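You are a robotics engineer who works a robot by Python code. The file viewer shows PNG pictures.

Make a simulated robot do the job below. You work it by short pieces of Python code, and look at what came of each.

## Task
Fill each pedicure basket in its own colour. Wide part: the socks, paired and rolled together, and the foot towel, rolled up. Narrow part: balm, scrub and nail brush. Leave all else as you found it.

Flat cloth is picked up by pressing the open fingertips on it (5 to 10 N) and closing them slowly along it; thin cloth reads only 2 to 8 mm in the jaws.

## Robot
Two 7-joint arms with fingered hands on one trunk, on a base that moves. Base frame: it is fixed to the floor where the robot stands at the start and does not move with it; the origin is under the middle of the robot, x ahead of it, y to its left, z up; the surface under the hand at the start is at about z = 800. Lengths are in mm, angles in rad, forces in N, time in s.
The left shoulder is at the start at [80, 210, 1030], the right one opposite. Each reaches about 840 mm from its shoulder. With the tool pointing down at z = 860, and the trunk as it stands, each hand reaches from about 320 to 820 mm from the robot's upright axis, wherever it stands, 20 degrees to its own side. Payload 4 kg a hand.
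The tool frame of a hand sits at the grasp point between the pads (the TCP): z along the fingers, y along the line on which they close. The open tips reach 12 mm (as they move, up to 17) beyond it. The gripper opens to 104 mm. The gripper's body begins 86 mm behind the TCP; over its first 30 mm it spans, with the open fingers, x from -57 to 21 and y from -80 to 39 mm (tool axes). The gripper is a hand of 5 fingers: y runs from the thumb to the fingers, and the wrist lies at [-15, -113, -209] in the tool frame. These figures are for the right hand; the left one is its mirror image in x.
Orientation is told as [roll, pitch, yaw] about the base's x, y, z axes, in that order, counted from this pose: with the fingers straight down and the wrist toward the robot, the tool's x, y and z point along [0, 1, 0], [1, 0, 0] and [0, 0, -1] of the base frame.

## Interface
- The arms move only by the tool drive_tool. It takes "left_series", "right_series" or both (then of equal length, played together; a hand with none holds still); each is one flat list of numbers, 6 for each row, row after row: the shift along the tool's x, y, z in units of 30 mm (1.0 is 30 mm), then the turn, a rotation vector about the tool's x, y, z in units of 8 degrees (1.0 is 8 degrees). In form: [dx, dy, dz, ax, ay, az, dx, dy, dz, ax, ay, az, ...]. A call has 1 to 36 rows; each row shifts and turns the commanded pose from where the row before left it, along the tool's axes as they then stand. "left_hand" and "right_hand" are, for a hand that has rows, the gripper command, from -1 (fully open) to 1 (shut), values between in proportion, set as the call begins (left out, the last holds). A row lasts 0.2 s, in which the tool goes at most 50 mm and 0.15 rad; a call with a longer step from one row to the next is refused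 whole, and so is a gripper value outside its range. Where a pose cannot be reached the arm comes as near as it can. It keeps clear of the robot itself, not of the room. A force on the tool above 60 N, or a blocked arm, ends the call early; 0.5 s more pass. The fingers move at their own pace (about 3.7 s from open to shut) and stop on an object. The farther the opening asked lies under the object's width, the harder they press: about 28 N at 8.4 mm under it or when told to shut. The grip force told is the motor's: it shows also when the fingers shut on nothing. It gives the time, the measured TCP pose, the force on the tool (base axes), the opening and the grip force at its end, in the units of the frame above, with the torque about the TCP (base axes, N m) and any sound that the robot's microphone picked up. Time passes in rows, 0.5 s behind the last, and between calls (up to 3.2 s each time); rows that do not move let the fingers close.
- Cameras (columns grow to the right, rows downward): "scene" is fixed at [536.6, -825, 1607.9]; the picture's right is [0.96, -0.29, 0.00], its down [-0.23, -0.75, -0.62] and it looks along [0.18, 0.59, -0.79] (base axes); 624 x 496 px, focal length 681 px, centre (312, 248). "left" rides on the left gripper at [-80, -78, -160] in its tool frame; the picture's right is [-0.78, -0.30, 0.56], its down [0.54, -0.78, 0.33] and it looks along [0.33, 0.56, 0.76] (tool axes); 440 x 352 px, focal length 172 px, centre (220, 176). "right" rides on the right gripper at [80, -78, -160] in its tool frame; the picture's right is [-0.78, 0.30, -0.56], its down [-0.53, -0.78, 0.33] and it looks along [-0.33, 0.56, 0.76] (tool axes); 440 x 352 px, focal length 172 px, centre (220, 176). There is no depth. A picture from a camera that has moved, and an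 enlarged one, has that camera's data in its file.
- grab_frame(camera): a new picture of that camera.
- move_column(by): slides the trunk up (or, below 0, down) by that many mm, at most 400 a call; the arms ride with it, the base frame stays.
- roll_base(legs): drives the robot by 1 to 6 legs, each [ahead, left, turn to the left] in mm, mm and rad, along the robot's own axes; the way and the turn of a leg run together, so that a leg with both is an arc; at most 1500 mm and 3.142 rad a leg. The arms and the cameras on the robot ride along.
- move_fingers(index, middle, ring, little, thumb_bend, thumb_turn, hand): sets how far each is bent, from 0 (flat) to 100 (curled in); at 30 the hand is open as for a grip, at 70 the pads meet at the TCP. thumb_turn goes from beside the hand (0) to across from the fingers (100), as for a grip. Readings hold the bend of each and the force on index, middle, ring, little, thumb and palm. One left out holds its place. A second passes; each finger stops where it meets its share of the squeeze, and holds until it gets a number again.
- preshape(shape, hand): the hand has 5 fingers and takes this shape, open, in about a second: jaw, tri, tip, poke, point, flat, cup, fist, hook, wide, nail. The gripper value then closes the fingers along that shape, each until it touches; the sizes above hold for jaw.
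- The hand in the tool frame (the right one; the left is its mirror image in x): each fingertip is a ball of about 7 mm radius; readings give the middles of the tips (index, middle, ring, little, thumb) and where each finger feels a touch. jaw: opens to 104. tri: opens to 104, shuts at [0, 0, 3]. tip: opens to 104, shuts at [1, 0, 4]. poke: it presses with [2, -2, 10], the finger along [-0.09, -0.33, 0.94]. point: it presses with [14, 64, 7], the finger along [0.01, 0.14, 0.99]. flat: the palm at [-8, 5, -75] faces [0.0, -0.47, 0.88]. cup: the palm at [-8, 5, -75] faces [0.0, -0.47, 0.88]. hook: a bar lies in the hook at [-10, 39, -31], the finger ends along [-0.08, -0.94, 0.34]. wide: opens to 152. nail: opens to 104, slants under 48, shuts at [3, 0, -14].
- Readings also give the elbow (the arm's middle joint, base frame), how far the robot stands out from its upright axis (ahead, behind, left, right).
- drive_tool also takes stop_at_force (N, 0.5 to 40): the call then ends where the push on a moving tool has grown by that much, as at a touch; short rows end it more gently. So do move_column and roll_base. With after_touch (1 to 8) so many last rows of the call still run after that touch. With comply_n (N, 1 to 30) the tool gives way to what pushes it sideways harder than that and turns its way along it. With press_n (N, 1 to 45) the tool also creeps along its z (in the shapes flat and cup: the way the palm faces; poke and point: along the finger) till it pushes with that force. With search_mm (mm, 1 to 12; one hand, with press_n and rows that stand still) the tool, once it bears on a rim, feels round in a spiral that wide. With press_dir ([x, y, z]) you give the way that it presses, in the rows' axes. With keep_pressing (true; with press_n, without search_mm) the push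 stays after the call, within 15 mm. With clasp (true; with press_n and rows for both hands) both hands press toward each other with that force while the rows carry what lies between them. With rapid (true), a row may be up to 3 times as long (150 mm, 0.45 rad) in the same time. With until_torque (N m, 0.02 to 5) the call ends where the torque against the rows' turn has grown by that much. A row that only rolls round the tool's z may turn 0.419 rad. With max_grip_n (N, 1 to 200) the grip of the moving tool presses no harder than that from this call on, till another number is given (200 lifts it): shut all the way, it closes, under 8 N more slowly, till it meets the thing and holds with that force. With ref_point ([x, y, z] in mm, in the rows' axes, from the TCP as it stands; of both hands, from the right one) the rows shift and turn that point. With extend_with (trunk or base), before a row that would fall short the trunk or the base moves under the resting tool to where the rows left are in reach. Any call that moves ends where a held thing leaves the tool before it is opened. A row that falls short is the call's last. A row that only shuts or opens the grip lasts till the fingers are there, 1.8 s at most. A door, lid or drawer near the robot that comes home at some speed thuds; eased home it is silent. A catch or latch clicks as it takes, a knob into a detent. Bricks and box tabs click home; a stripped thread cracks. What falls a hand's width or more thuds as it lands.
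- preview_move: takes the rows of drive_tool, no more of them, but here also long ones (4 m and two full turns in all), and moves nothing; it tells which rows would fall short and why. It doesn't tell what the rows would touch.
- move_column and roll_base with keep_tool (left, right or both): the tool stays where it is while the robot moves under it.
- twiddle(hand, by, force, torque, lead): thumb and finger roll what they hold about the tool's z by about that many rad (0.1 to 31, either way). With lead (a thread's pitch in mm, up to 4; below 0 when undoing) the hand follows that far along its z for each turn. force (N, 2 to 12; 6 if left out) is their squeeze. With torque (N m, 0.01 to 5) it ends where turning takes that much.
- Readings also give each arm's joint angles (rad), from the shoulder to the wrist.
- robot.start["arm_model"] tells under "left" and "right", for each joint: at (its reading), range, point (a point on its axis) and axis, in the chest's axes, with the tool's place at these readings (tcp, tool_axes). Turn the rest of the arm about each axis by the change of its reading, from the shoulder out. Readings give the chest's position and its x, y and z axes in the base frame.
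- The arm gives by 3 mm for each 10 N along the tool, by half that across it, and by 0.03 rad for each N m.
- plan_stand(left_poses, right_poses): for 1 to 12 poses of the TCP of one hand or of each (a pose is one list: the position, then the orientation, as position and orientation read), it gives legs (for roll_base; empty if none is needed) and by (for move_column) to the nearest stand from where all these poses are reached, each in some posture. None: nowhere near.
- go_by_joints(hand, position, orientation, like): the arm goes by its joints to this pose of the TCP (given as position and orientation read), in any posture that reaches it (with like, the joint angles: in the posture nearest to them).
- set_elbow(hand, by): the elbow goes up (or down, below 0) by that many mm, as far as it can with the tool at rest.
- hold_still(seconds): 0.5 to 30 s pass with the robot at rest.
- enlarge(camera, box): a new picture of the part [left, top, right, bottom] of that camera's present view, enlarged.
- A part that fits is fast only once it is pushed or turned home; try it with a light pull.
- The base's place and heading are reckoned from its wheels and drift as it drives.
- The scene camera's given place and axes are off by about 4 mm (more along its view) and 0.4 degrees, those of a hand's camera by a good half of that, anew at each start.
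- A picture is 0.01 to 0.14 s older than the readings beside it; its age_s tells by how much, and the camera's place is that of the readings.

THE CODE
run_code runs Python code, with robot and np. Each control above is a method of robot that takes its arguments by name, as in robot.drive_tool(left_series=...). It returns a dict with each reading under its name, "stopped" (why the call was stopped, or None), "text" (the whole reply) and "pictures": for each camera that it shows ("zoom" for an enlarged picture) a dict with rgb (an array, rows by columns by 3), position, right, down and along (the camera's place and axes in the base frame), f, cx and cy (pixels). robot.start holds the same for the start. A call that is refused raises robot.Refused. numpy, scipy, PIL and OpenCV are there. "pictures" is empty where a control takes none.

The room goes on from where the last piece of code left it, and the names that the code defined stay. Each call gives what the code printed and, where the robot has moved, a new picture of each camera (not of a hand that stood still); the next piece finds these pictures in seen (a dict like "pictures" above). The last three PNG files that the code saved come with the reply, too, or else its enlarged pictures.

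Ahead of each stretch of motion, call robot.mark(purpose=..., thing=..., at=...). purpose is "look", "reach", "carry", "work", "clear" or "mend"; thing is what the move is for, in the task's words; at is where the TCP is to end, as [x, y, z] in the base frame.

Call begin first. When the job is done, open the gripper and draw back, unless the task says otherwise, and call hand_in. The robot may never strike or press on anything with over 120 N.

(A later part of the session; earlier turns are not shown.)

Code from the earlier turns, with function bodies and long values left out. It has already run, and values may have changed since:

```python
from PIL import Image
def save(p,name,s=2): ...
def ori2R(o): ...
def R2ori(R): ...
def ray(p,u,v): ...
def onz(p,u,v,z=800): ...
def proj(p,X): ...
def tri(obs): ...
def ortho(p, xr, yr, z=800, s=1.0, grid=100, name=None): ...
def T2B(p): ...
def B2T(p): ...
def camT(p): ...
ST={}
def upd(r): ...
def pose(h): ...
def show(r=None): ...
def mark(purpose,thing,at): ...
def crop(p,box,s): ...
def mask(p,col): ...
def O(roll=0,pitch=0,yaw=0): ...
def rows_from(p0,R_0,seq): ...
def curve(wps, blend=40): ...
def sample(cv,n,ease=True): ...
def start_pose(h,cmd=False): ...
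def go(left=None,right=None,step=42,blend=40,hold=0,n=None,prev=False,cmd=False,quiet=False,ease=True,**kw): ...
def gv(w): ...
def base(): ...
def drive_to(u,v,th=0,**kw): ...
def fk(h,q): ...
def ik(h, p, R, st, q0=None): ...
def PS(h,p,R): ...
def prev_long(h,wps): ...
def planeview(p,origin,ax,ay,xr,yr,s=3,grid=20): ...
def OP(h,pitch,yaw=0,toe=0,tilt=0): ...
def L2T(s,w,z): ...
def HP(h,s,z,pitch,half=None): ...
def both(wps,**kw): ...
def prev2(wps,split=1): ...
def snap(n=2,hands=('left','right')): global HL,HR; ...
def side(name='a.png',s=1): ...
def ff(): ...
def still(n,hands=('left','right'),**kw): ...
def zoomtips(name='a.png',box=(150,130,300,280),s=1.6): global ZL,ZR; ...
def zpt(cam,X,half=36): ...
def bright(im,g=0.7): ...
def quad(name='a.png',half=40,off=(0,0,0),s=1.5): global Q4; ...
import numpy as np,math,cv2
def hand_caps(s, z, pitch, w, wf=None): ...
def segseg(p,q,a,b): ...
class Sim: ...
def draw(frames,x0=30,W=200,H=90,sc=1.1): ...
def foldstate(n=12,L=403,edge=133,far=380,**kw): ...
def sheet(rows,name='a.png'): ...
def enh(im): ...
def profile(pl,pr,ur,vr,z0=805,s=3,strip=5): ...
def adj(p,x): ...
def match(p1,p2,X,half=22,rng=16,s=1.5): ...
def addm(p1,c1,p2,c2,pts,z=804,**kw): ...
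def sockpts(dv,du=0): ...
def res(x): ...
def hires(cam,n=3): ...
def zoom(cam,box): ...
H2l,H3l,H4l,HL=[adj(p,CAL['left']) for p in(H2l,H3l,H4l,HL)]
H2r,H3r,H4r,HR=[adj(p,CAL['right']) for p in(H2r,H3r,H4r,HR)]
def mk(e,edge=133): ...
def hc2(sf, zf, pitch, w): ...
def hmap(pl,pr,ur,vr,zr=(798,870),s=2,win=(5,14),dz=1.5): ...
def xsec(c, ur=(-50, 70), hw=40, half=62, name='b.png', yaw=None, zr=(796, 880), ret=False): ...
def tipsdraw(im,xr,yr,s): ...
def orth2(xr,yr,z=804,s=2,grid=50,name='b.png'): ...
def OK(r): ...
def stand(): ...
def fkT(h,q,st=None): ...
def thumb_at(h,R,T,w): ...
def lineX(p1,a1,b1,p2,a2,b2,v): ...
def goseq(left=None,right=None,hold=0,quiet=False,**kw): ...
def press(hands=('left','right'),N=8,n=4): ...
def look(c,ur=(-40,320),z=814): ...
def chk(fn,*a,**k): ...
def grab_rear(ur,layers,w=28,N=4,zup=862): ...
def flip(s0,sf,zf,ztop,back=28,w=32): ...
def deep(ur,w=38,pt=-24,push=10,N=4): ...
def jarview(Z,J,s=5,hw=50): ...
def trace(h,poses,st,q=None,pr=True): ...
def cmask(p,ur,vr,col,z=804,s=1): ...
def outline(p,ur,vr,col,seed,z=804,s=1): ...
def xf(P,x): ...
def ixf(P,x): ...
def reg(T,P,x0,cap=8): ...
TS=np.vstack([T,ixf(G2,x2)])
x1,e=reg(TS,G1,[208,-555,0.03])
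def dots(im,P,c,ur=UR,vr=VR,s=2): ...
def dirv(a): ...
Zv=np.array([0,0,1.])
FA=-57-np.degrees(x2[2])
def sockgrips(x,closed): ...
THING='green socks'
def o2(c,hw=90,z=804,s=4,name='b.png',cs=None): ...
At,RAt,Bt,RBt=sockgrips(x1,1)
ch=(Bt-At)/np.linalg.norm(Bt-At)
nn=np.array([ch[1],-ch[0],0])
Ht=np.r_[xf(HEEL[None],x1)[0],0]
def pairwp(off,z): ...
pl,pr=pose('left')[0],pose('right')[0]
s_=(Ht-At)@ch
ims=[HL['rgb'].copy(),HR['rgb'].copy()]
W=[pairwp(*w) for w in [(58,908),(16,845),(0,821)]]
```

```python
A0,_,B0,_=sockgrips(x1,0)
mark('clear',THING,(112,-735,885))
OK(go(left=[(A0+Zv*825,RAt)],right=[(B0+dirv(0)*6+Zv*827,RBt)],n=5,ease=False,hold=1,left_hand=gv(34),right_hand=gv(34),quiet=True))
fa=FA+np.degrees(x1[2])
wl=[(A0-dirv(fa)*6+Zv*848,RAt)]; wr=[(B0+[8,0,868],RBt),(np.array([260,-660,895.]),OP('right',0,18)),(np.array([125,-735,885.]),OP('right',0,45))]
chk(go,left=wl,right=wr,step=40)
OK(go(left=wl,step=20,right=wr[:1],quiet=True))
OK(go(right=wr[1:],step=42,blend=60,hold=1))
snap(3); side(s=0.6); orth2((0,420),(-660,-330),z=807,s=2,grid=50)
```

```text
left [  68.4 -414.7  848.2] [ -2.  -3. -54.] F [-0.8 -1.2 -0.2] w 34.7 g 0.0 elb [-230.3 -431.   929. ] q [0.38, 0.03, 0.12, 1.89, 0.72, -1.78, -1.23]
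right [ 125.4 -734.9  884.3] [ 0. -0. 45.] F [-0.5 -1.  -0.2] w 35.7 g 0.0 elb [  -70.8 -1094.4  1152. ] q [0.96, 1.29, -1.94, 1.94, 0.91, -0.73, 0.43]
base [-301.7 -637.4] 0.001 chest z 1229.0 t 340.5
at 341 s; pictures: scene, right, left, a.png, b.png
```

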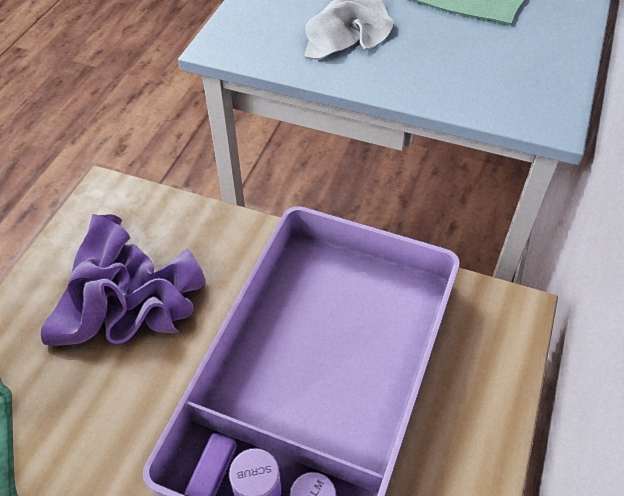

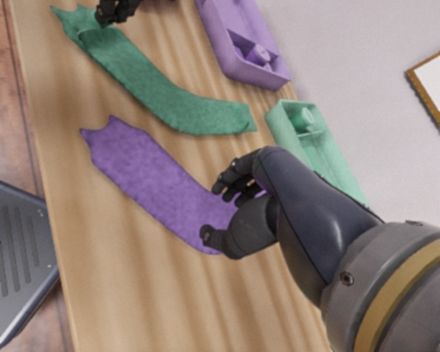

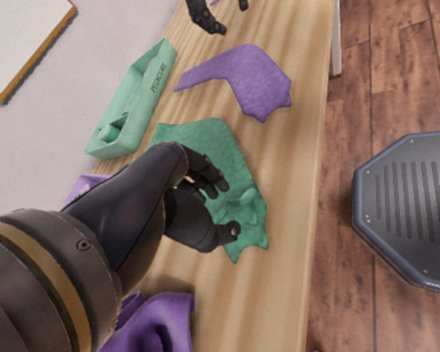

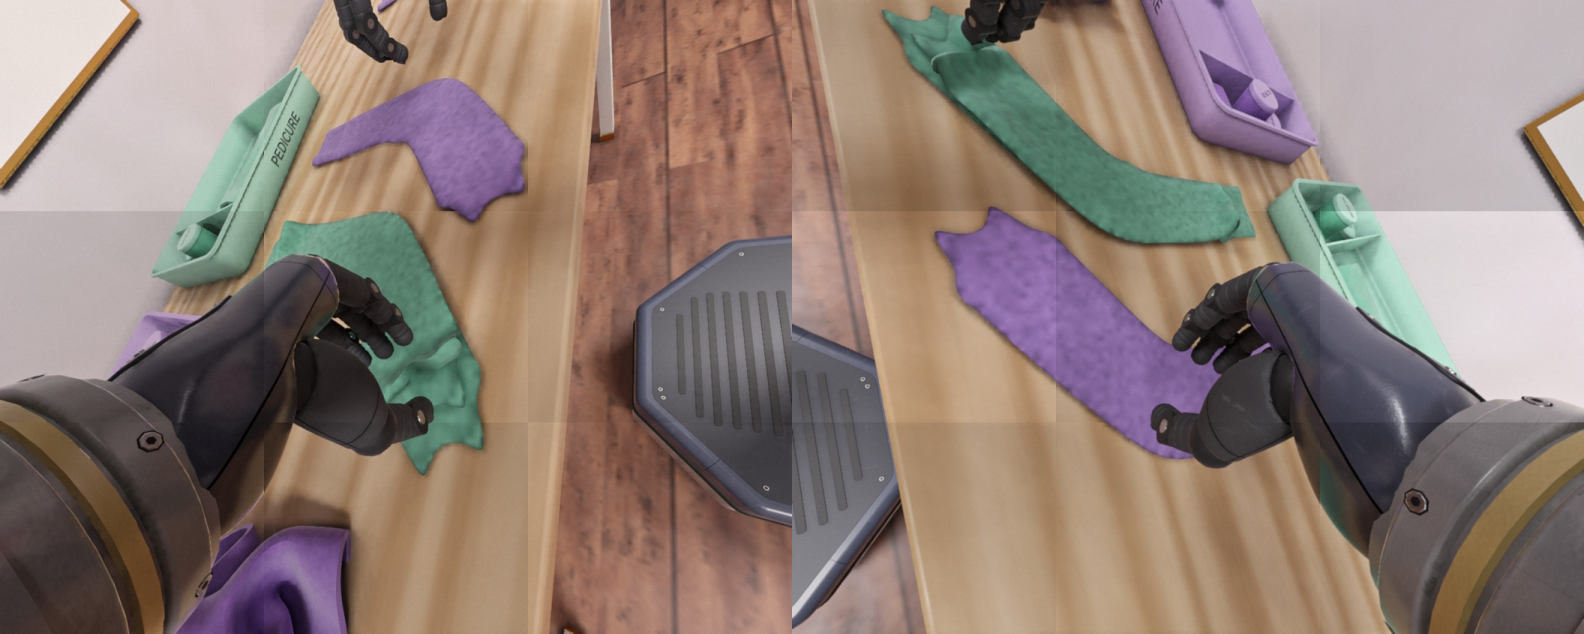

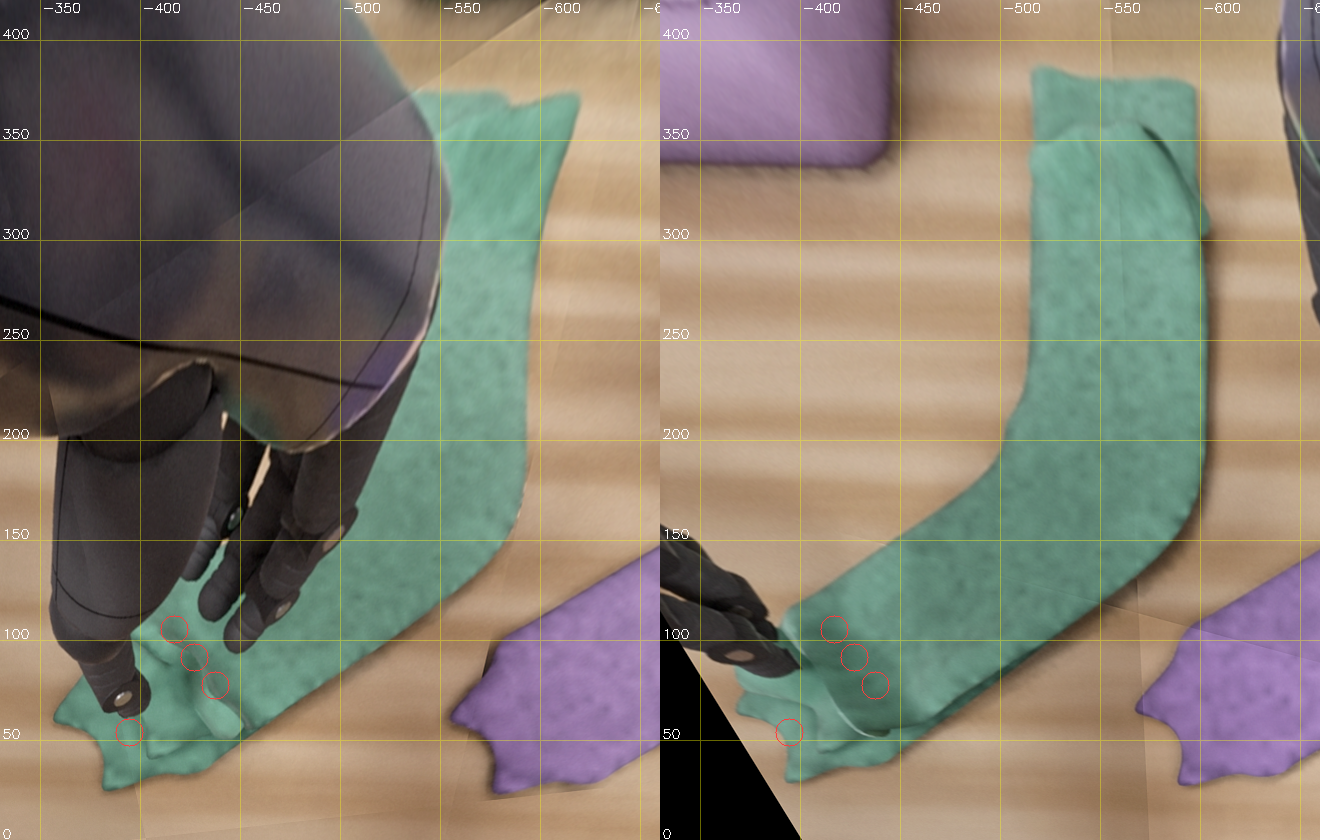

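```python
def views(X,half=(34,26),name='a.png',s=1.7):
    global VL,VR_
    VL=zpt('left',X,half[0]); VR_=zpt('right',X,half[1])
    Image.fromarray(cv2.resize(bright(np.hstack([VL['rgb'],VR_['rgb']])),None,fx=s,fy=s,interpolation=cv2.INTER_CUBIC)).save(name)
views((70,-415,810),s=2); views((345,-560,810),half=(20,20),name='b.png')
xsec(np.array([70,-415,815.]),ur=(-60,80),hw=25,name='c.png',yaw=fa,zr=(796,850))
```

```text
at 341 s; pictures: a.png, b.png, c.png
```

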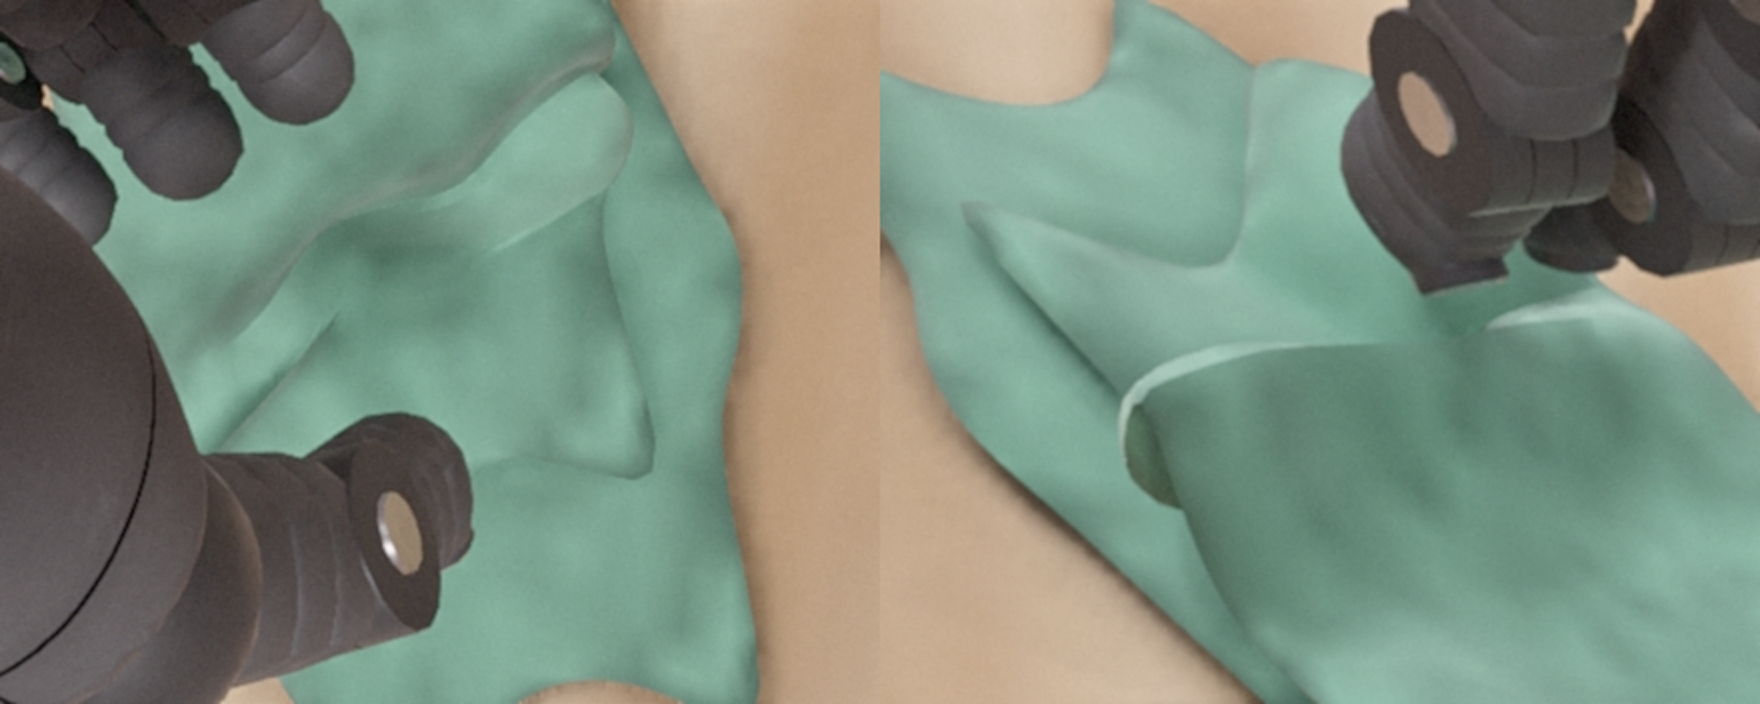

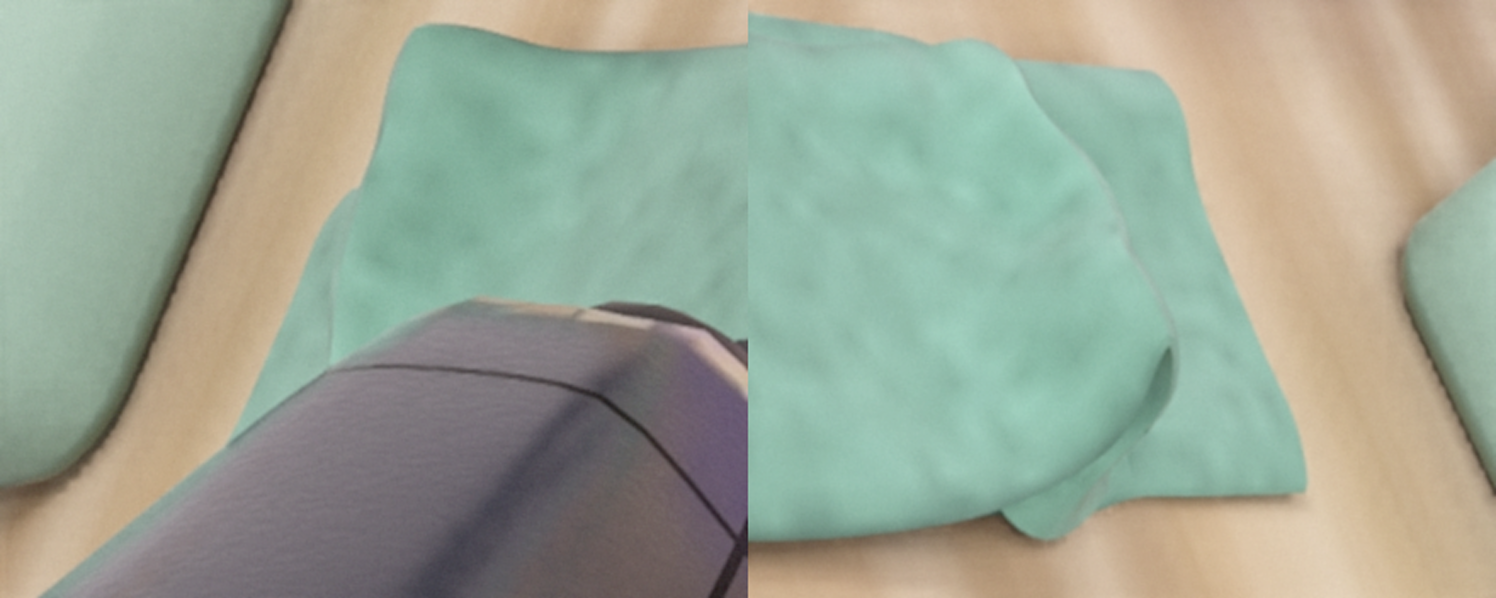

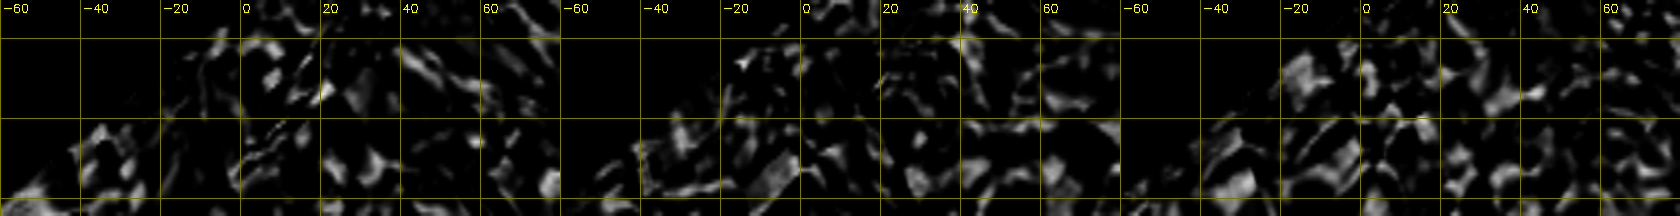

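```python
views((70,-415,810),s=2)
N1=np.array([51,-379.,0]); d=dirv(fa); e=dirv(fa+90)
def sw(X): X=np.array(X); return round((X-N1)@d,1),round((X-N1)@e,1),round(X[2],1)
for nm,a,b in [('top horn',(644,472),(966,203)),('top notch',(520,458),(1222,262)),('ridge end',(632,130),(1120,420)),('bot notch',(600,682),(1070,100)),('bot side',(738,250),(940,390))]:
    X,er=tri([(VL,a[0]/2,a[1]/2),(VR_,(b[0]-880)/2,b[1]/2)]); print(nm,X,sw(X),np.round(er,1))
def rview(p,o,yaw,sr,wr,z,s=5,grid=10,tips=True):
    d=dirv(yaw);e=dirv(yaw+90); ss=np.arange(sr[1],sr[0],-1/s); ww=np.arange(wr[1],wr[0],-1/s)
    S,Wd=np.meshgrid(ss,ww,indexing='ij'); P=np.array([o[0],o[1],z])+S[...,None]*d+Wd[...,None]*e
    uv=proj(p,P).astype(np.float32); im=cv2.remap(bright(p['rgb'],.85).astype(np.uint8),uv[...,0]-.5,uv[...,1]-.5,cv2.INTER_CUBIC); ov=im.copy()
    for x in np.arange(np.ceil(sr[0]/grid)*grid,sr[1],grid):
        r=int((sr[1]-x)*s);cv2.line(ov,(0,r),(im.shape[1],r),(255,255,0),1)
        for q in(im,ov): cv2.putText(q,str(int(x)),(2,r-2),0,0.45,(255,255,255),1)
    for y in np.arange(np.ceil(wr[0]/grid)*grid,wr[1],grid):
        c=int((wr[1]-y)*s);cv2.line(ov,(c,0),(c,im.shape[0]),(255,255,0),1)
        for q in(im,ov): cv2.putText(q,str(int(y)),(c+2,12),0,0.45,(255,255,255),1)
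    im=cv2.addWeighted(im,.75,ov,.25,0)
    if tips:
        for h in('left','right'):
            for t in np.array(ST[h+'_fingertips'])[[0,1,2,4]]:
                X=pose(h)[0]+pose(h)[1]@t-np.array([o[0],o[1],0]); cv2.circle(im,(int((wr[1]-X@e)*s),int((sr[1]-X@d)*s)),int(7*s),(255,0,0),1)
    return im
def r2(o,yaw,sr,wr=(-70,70),z=810,s=5,grid=20,name='b.png',ps=None):
    Image.fromarray(np.hstack([rview(p,o,yaw,sr,wr,z,s,grid) for p in (ps or (HL,HR))])).save(name)
r2(N1,fa,(-30,110))
```

```text
top horn [  43.6 -404.4  803.3] (np.float64(16.3), np.float64(-20.8), np.float64(803.3)) [0.6 0.6]
top notch [  63.3 -402.7  802.6] (np.float64(26.5), np.float64(-3.8), np.float64(802.6)) [3.7 3.7]
ridge end [  49.7 -442.7  812.7] (np.float64(51.0), np.float64(-38.1), np.float64(812.7)) [1.6 1.6]
bot notch [  51.8 -379.8  798.5] (np.float64(1.1), np.float64(0.2), np.float64(798.5)) [5.5 5.5]
bot side [  37.1 -431.9  802.7] (np.float64(34.9), np.float64(-42.1), np.float64(802.7)) [0.6 0.6]
at 341 s; pictures: a.png, b.png
```

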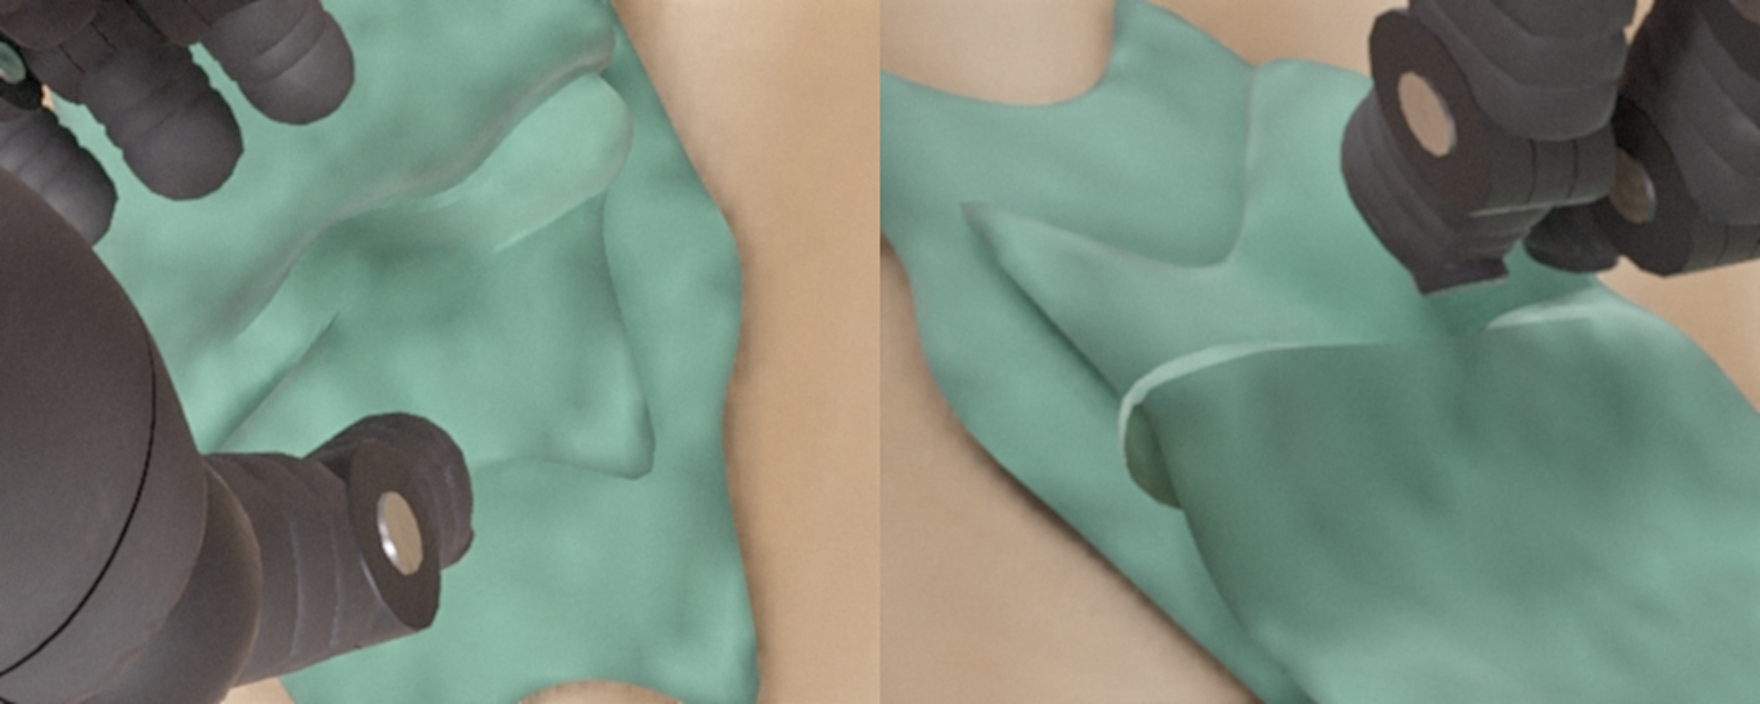

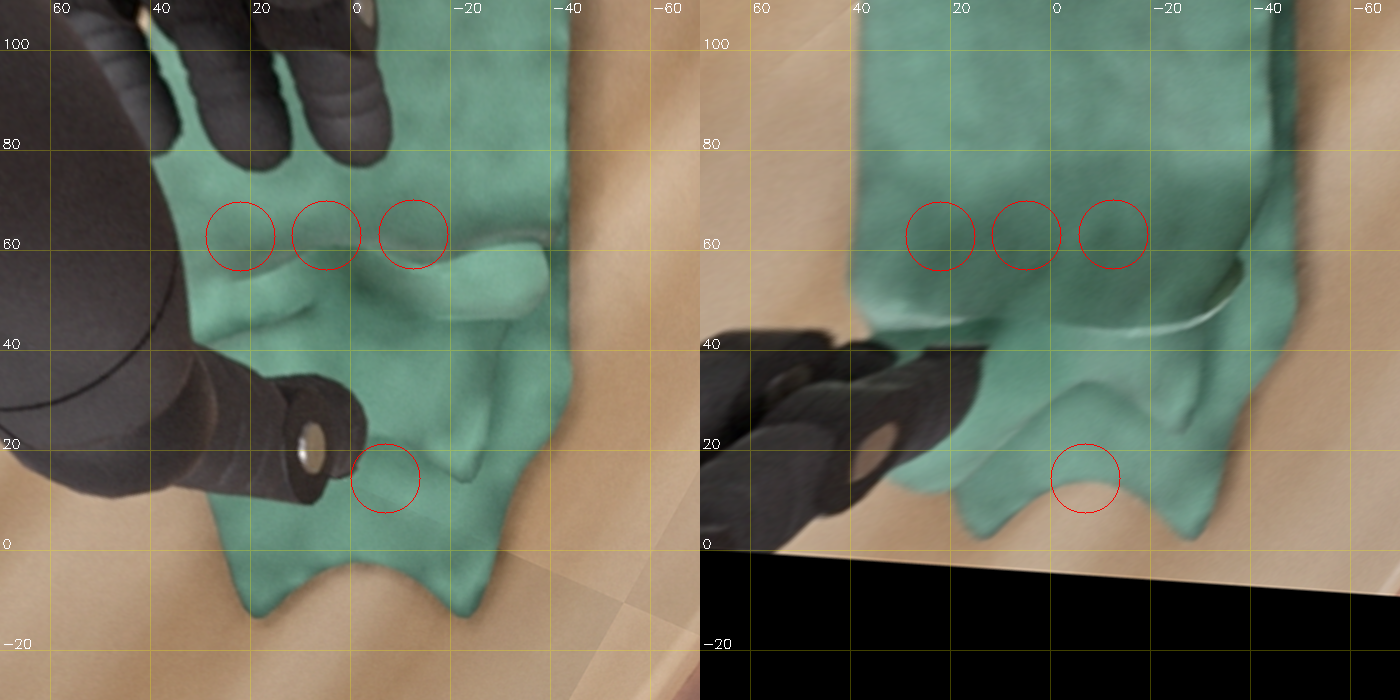

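```python
def SP(s,w,z,pitch=-3.5,yaw=None,o=None,tilt=2,h='left'):
    yaw=fa if yaw is None else yaw; o=N1 if o is None else o
    return np.array([o[0],o[1],0])+dirv(yaw)*s+dirv(yaw+90)*w+Zv*z, OP(h,pitch,yaw,0,tilt)
L_=('left',)
mark('mend',THING,SP(45,-5,817)[0])
OK(go(left=[SP(57,-4,836),SP(57,-4,821)],step=16,blend=8,hold=1,left_hand=gv(26),quiet=True))
press(L_,N=6); ff(); z0=pose('left')[0][2]
r=go(left=[SP(44.5,-4,z0)],n=4,ease=False,hold=2,left_hand=gv(51),press_n=5); ff()
views(SP(40,0,808)[0],s=2)
```

```text
left ff [0.0, 0.0, 0.0, 0.0, 0.1, 0.1] tips [[87.7, -448.3, 813.5], [101.7, -438.9, 813.0], [115.3, -428.9, 816.8], [70.1, -411.6, 811.8]]
right ff [0.0, 0.0, 0.1, 0.1, 0.1, 0.0] tips [[138.6, -713.4, 880.2], [150.0, -726.2, 880.4], [160.9, -737.5, 884.7], [107.3, -752.6, 881.0]]
left [  73.8 -417.9  815.7] [ -2.  -3. -54.] F [-1.1 -0.4  2.9] w 37.0 g 0.1 elb [-237.9 -434.2  929. ] q [0.36, 0.01, 0.11, 1.8, 0.7, -1.68, -1.29]
right [ 124.8 -734.8  884.7] [ 0. -0. 45.] F [-0.5 -0.5 -0.1] w 35.7 g 0.1 elb [  -70.8 -1094.4  1152. ] q [0.96, 1.29, -1.94, 1.94, 0.91, -0.73, 0.43]
base [-301.7 -637.4] 0.001 chest z 1229.0 t 344.9
left ff [0.0, 0.1, 0.0, 0.0, 0.0, 0.1] tips [[83.0, -441.3, 813.0], [97.7, -432.8, 813.0], [107.9, -418.5, 816.2], [58.3, -397.6, 811.8]]
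right ff [0.0, 0.1, 0.0, 0.1, 0.1, 0.0] tips [[138.2, -713.2, 880.6], [149.6, -726.0, 880.8], [160.5, -737.3, 885.1], [106.9, -752.4, 881.4]]
at 345 s; pictures: scene, left, a.png
```

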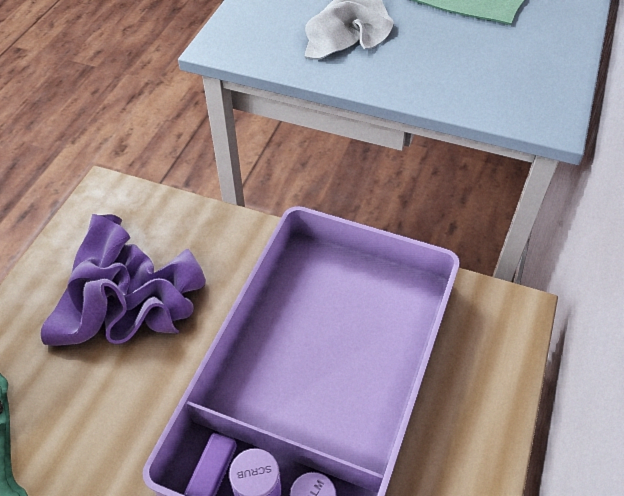

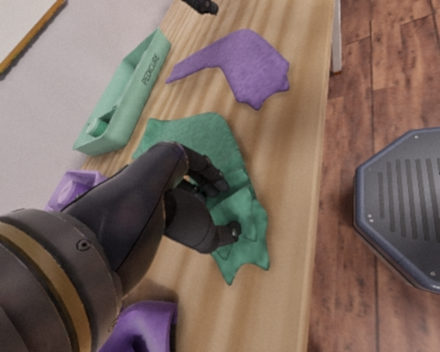

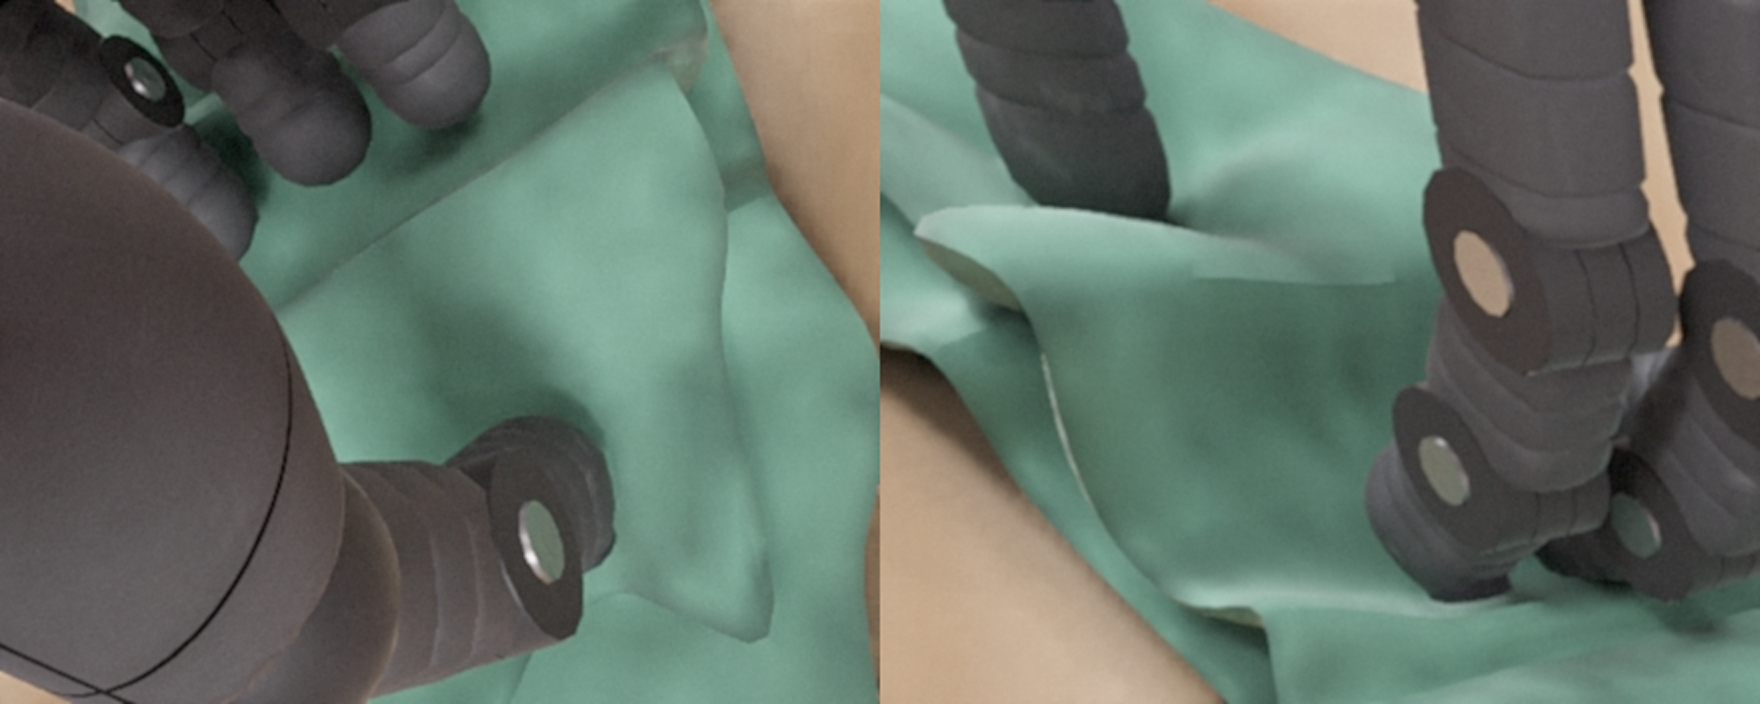

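```python
show(); snap(3); r2(N1,fa,(-40,130),z=805); orth2((0,420),(-660,-330),z=805,s=2,grid=50,name='c.png'); views(SP(45,0,808)[0],half=(55,42),s=2)
```

```text
left [  73.8 -417.9  815.7] [ -2.  -3. -54.] F [-1.1 -0.4  2.9] w 37.0 g 0.1 elb [-237.9 -434.2  929. ] q [0.36, 0.01, 0.11, 1.8, 0.7, -1.68, -1.29]
right [ 124.8 -734.8  884.7] [ 0. -0. 45.] F [-0.5 -0.5 -0.1] w 35.7 g 0.1 elb [  -70.8 -1094.4  1152. ] q [0.96, 1.29, -1.94, 1.94, 0.91, -0.73, 0.43]
base [-301.7 -637.4] 0.001 chest z 1229.0 t 344.9
at 345 s; pictures: b.png, c.png, a.png
```

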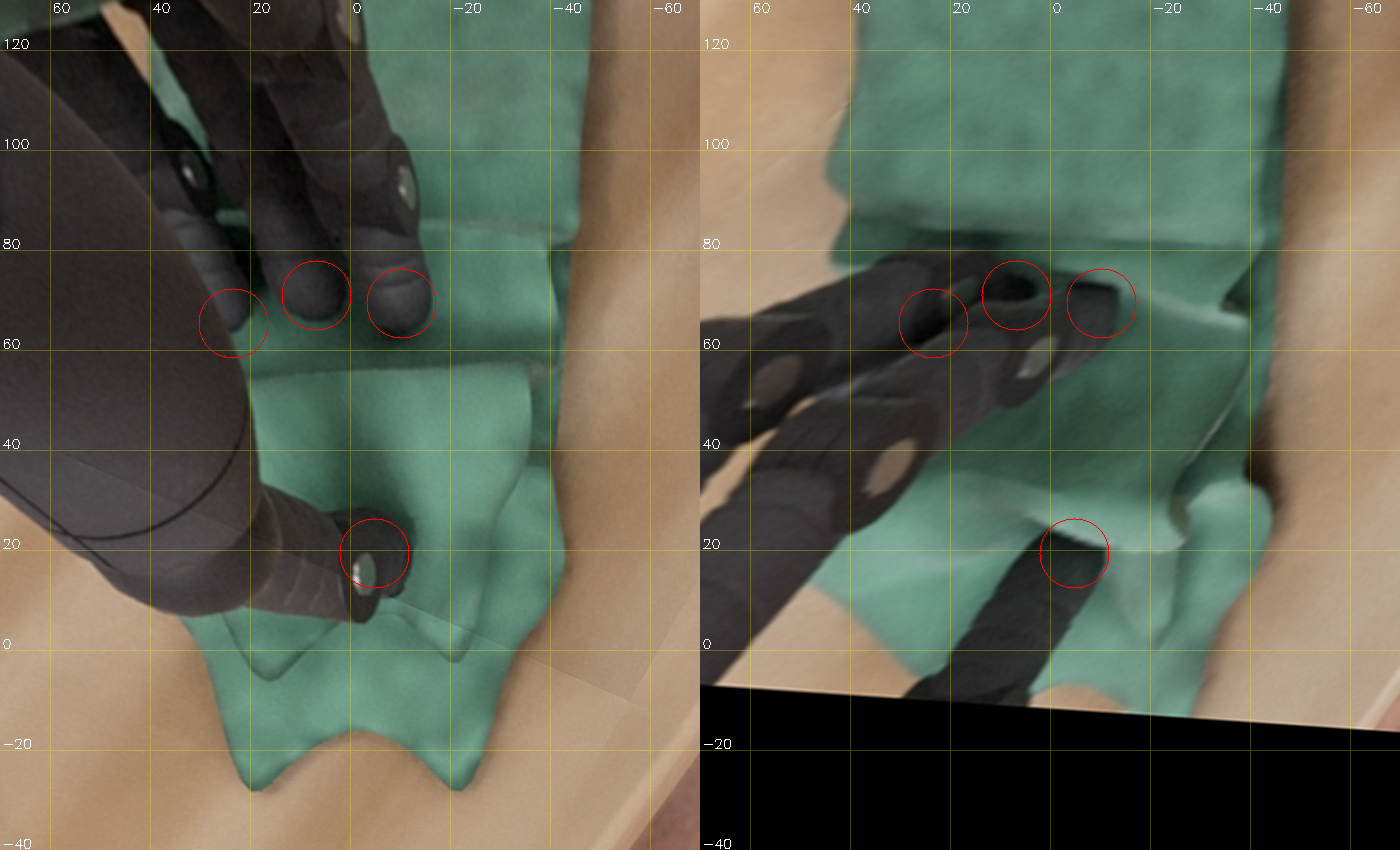

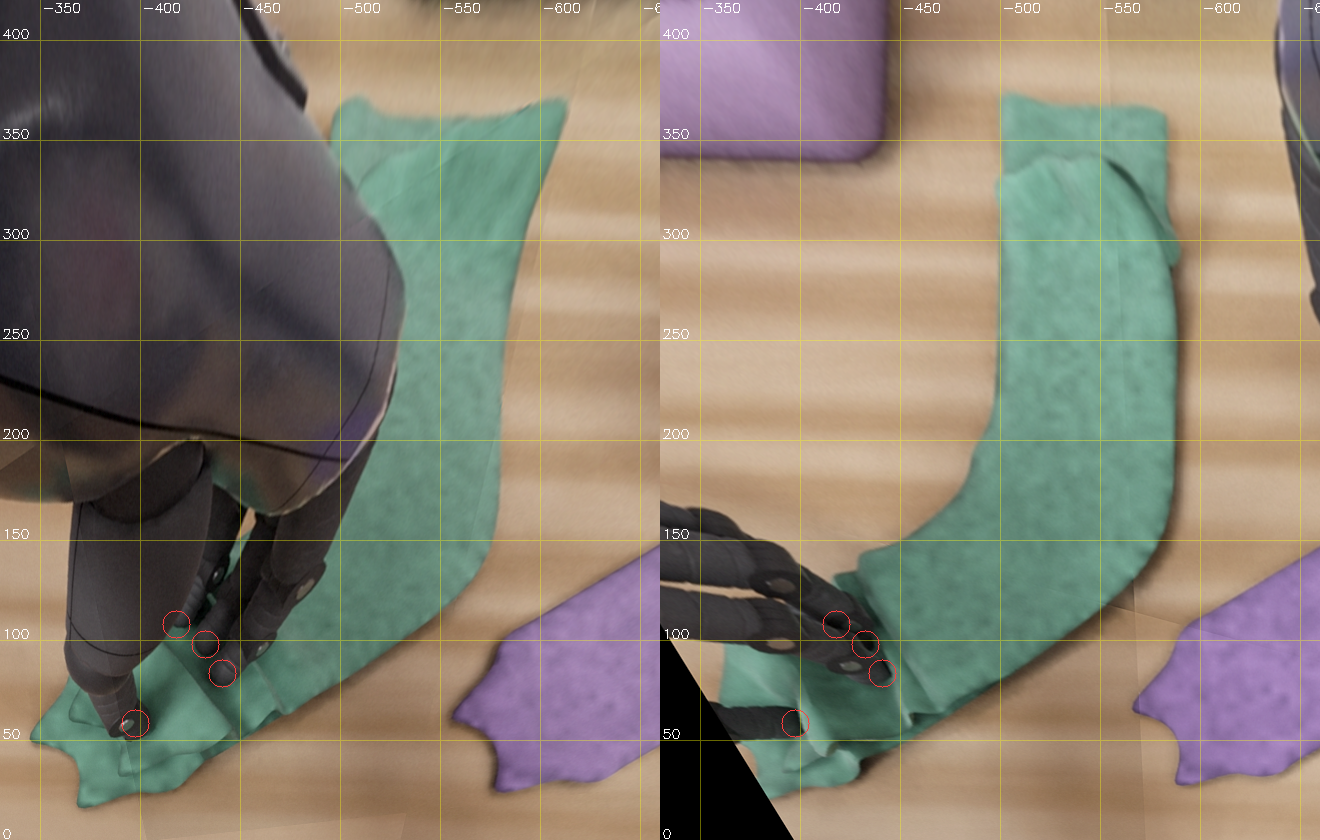

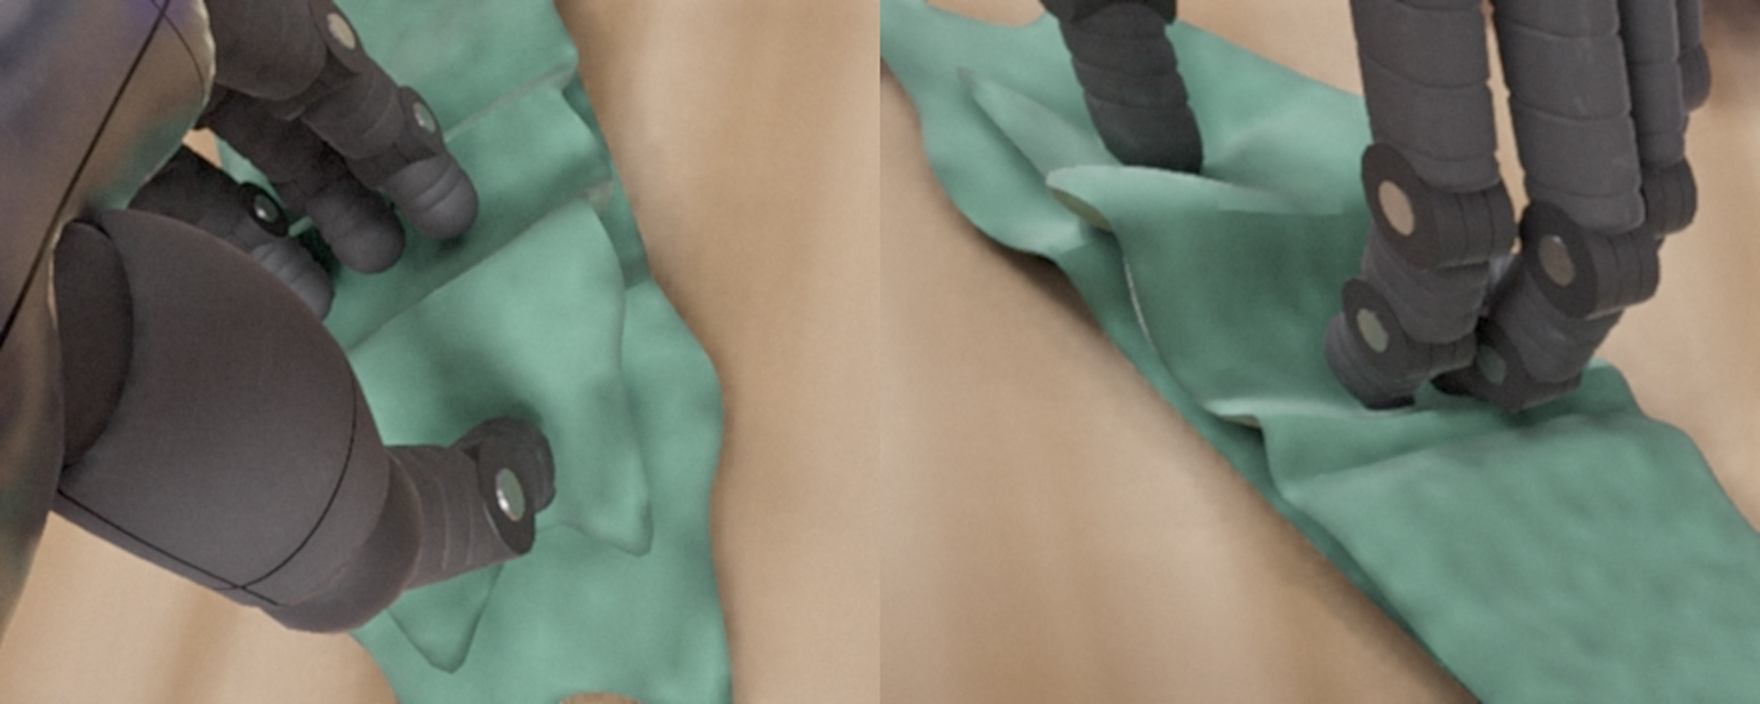

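```python
mark('work',THING,SP(17,-5,816)[0])
OK(go(left=[SP(43,-4,834),SP(8,-5,834)],step=18,blend=10,hold=1,left_hand=gv(36),quiet=True))
OK(go(left=[SP(6,-5,820,-5)],n=2,hold=2,left_hand=gv(22),quiet=True))
press(L_,N=8); ff(); show(); z0=pose('left')[0][2]
snap(3,L_); r2(N1,fa,(-40,100),z=805,ps=(HL,))
```

```text
left ff [0.0, 0.1, 0.1, 0.0, 0.1, 0.0] tips [[57.2, -405.5, 811.8], [70.4, -394.9, 811.8], [85.1, -386.1, 815.8], [40.1, -371.8, 810.2]]
right ff [0.0, 0.0, 0.0, 0.0, 0.1, 0.1] tips [[138.1, -713.0, 880.5], [149.4, -725.9, 880.7], [160.4, -737.1, 885.0], [106.8, -752.3, 881.3]]
left [  51.5 -387.4  814.6] [ -2.  -5. -54.] F [-2.5  1.8  8.3] w 21.1 g 0.0 elb [-242.3 -440.   930. ] q [0.45, -0.02, 0.19, 1.8, 0.76, -1.75, -1.42]
right [ 124.7 -734.7  884.6] [ 0. -0. 45.] F [-0.5 -0.5 -0.1] w 35.7 g 0.1 elb [  -70.  -1093.8  1152. ] q [0.96, 1.29, -1.94, 1.94, 0.91, -0.73, 0.43]
base [-301.7 -637.4] 0.001 chest z 1229.1 t 349.3
at 349 s; pictures: scene, left, b.png
```

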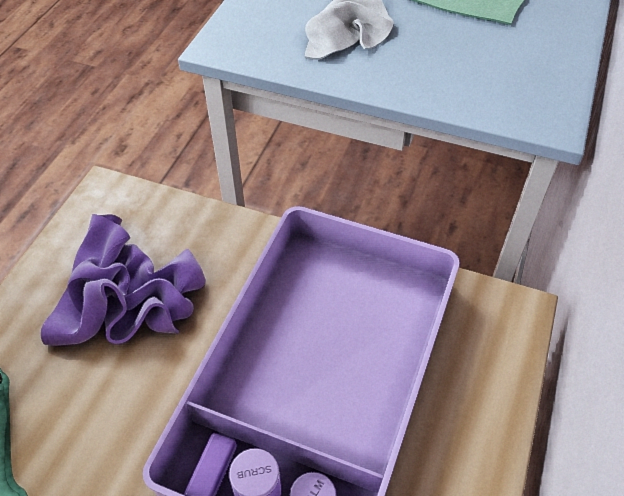

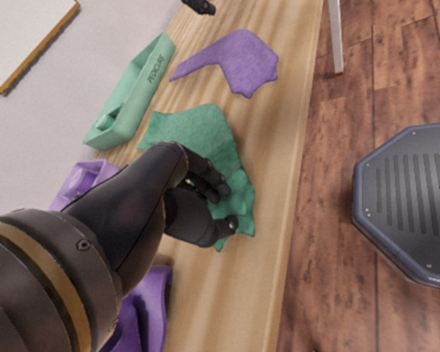

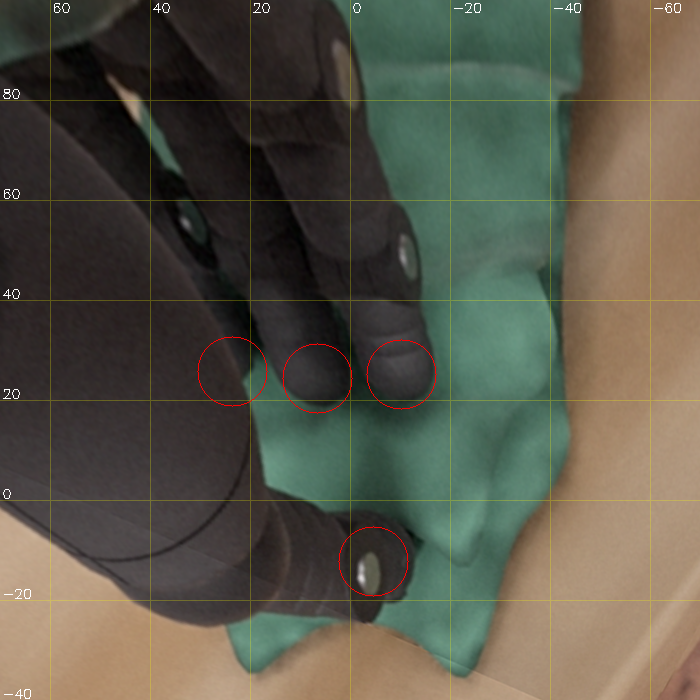

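```python
r=go(left=[SP(17,-5,z0,-4)],n=4,ease=False,hold=2,left_hand=1,press_n=9,max_grip_n=16); ff()
views(SP(20,0,812)[0],half=(40,34),s=2)
```

```text
left [  57.7 -396.3  814.6] [ -2.  -4. -55.] F [-0.9 -0.7  9.9] w 0.0 g 15.7 elb [-240.5 -437.4  929. ] q [0.42, -0.01, 0.17, 1.8, 0.74, -1.74, -1.38]
right [ 124.8 -734.5  884.4] [ 0. -0. 45.] F [-1.  -0.5  0.2] w 35.7 g 0.1 elb [  -70.  -1093.8  1152. ] q [0.96, 1.29, -1.94, 1.94, 0.91, -0.73, 0.43]
base [-301.7 -637.4] 0.001 chest z 1229.0 t 351.2
left ff [0.1, 0.0, 0.0, 0.0, 0.0, 0.0] tips [[55.2, -403.5, 810.0], [68.5, -392.0, 810.9], [80.5, -380.4, 812.4], [54.1, -388.8, 809.9]]
right ff [0.0, 0.0, 0.1, 0.1, 0.1, 0.0] tips [[138.2, -712.8, 880.3], [149.5, -725.7, 880.5], [160.5, -736.9, 884.8], [106.9, -752.1, 881.1]]
at 351 s; pictures: scene, left, a.png
```

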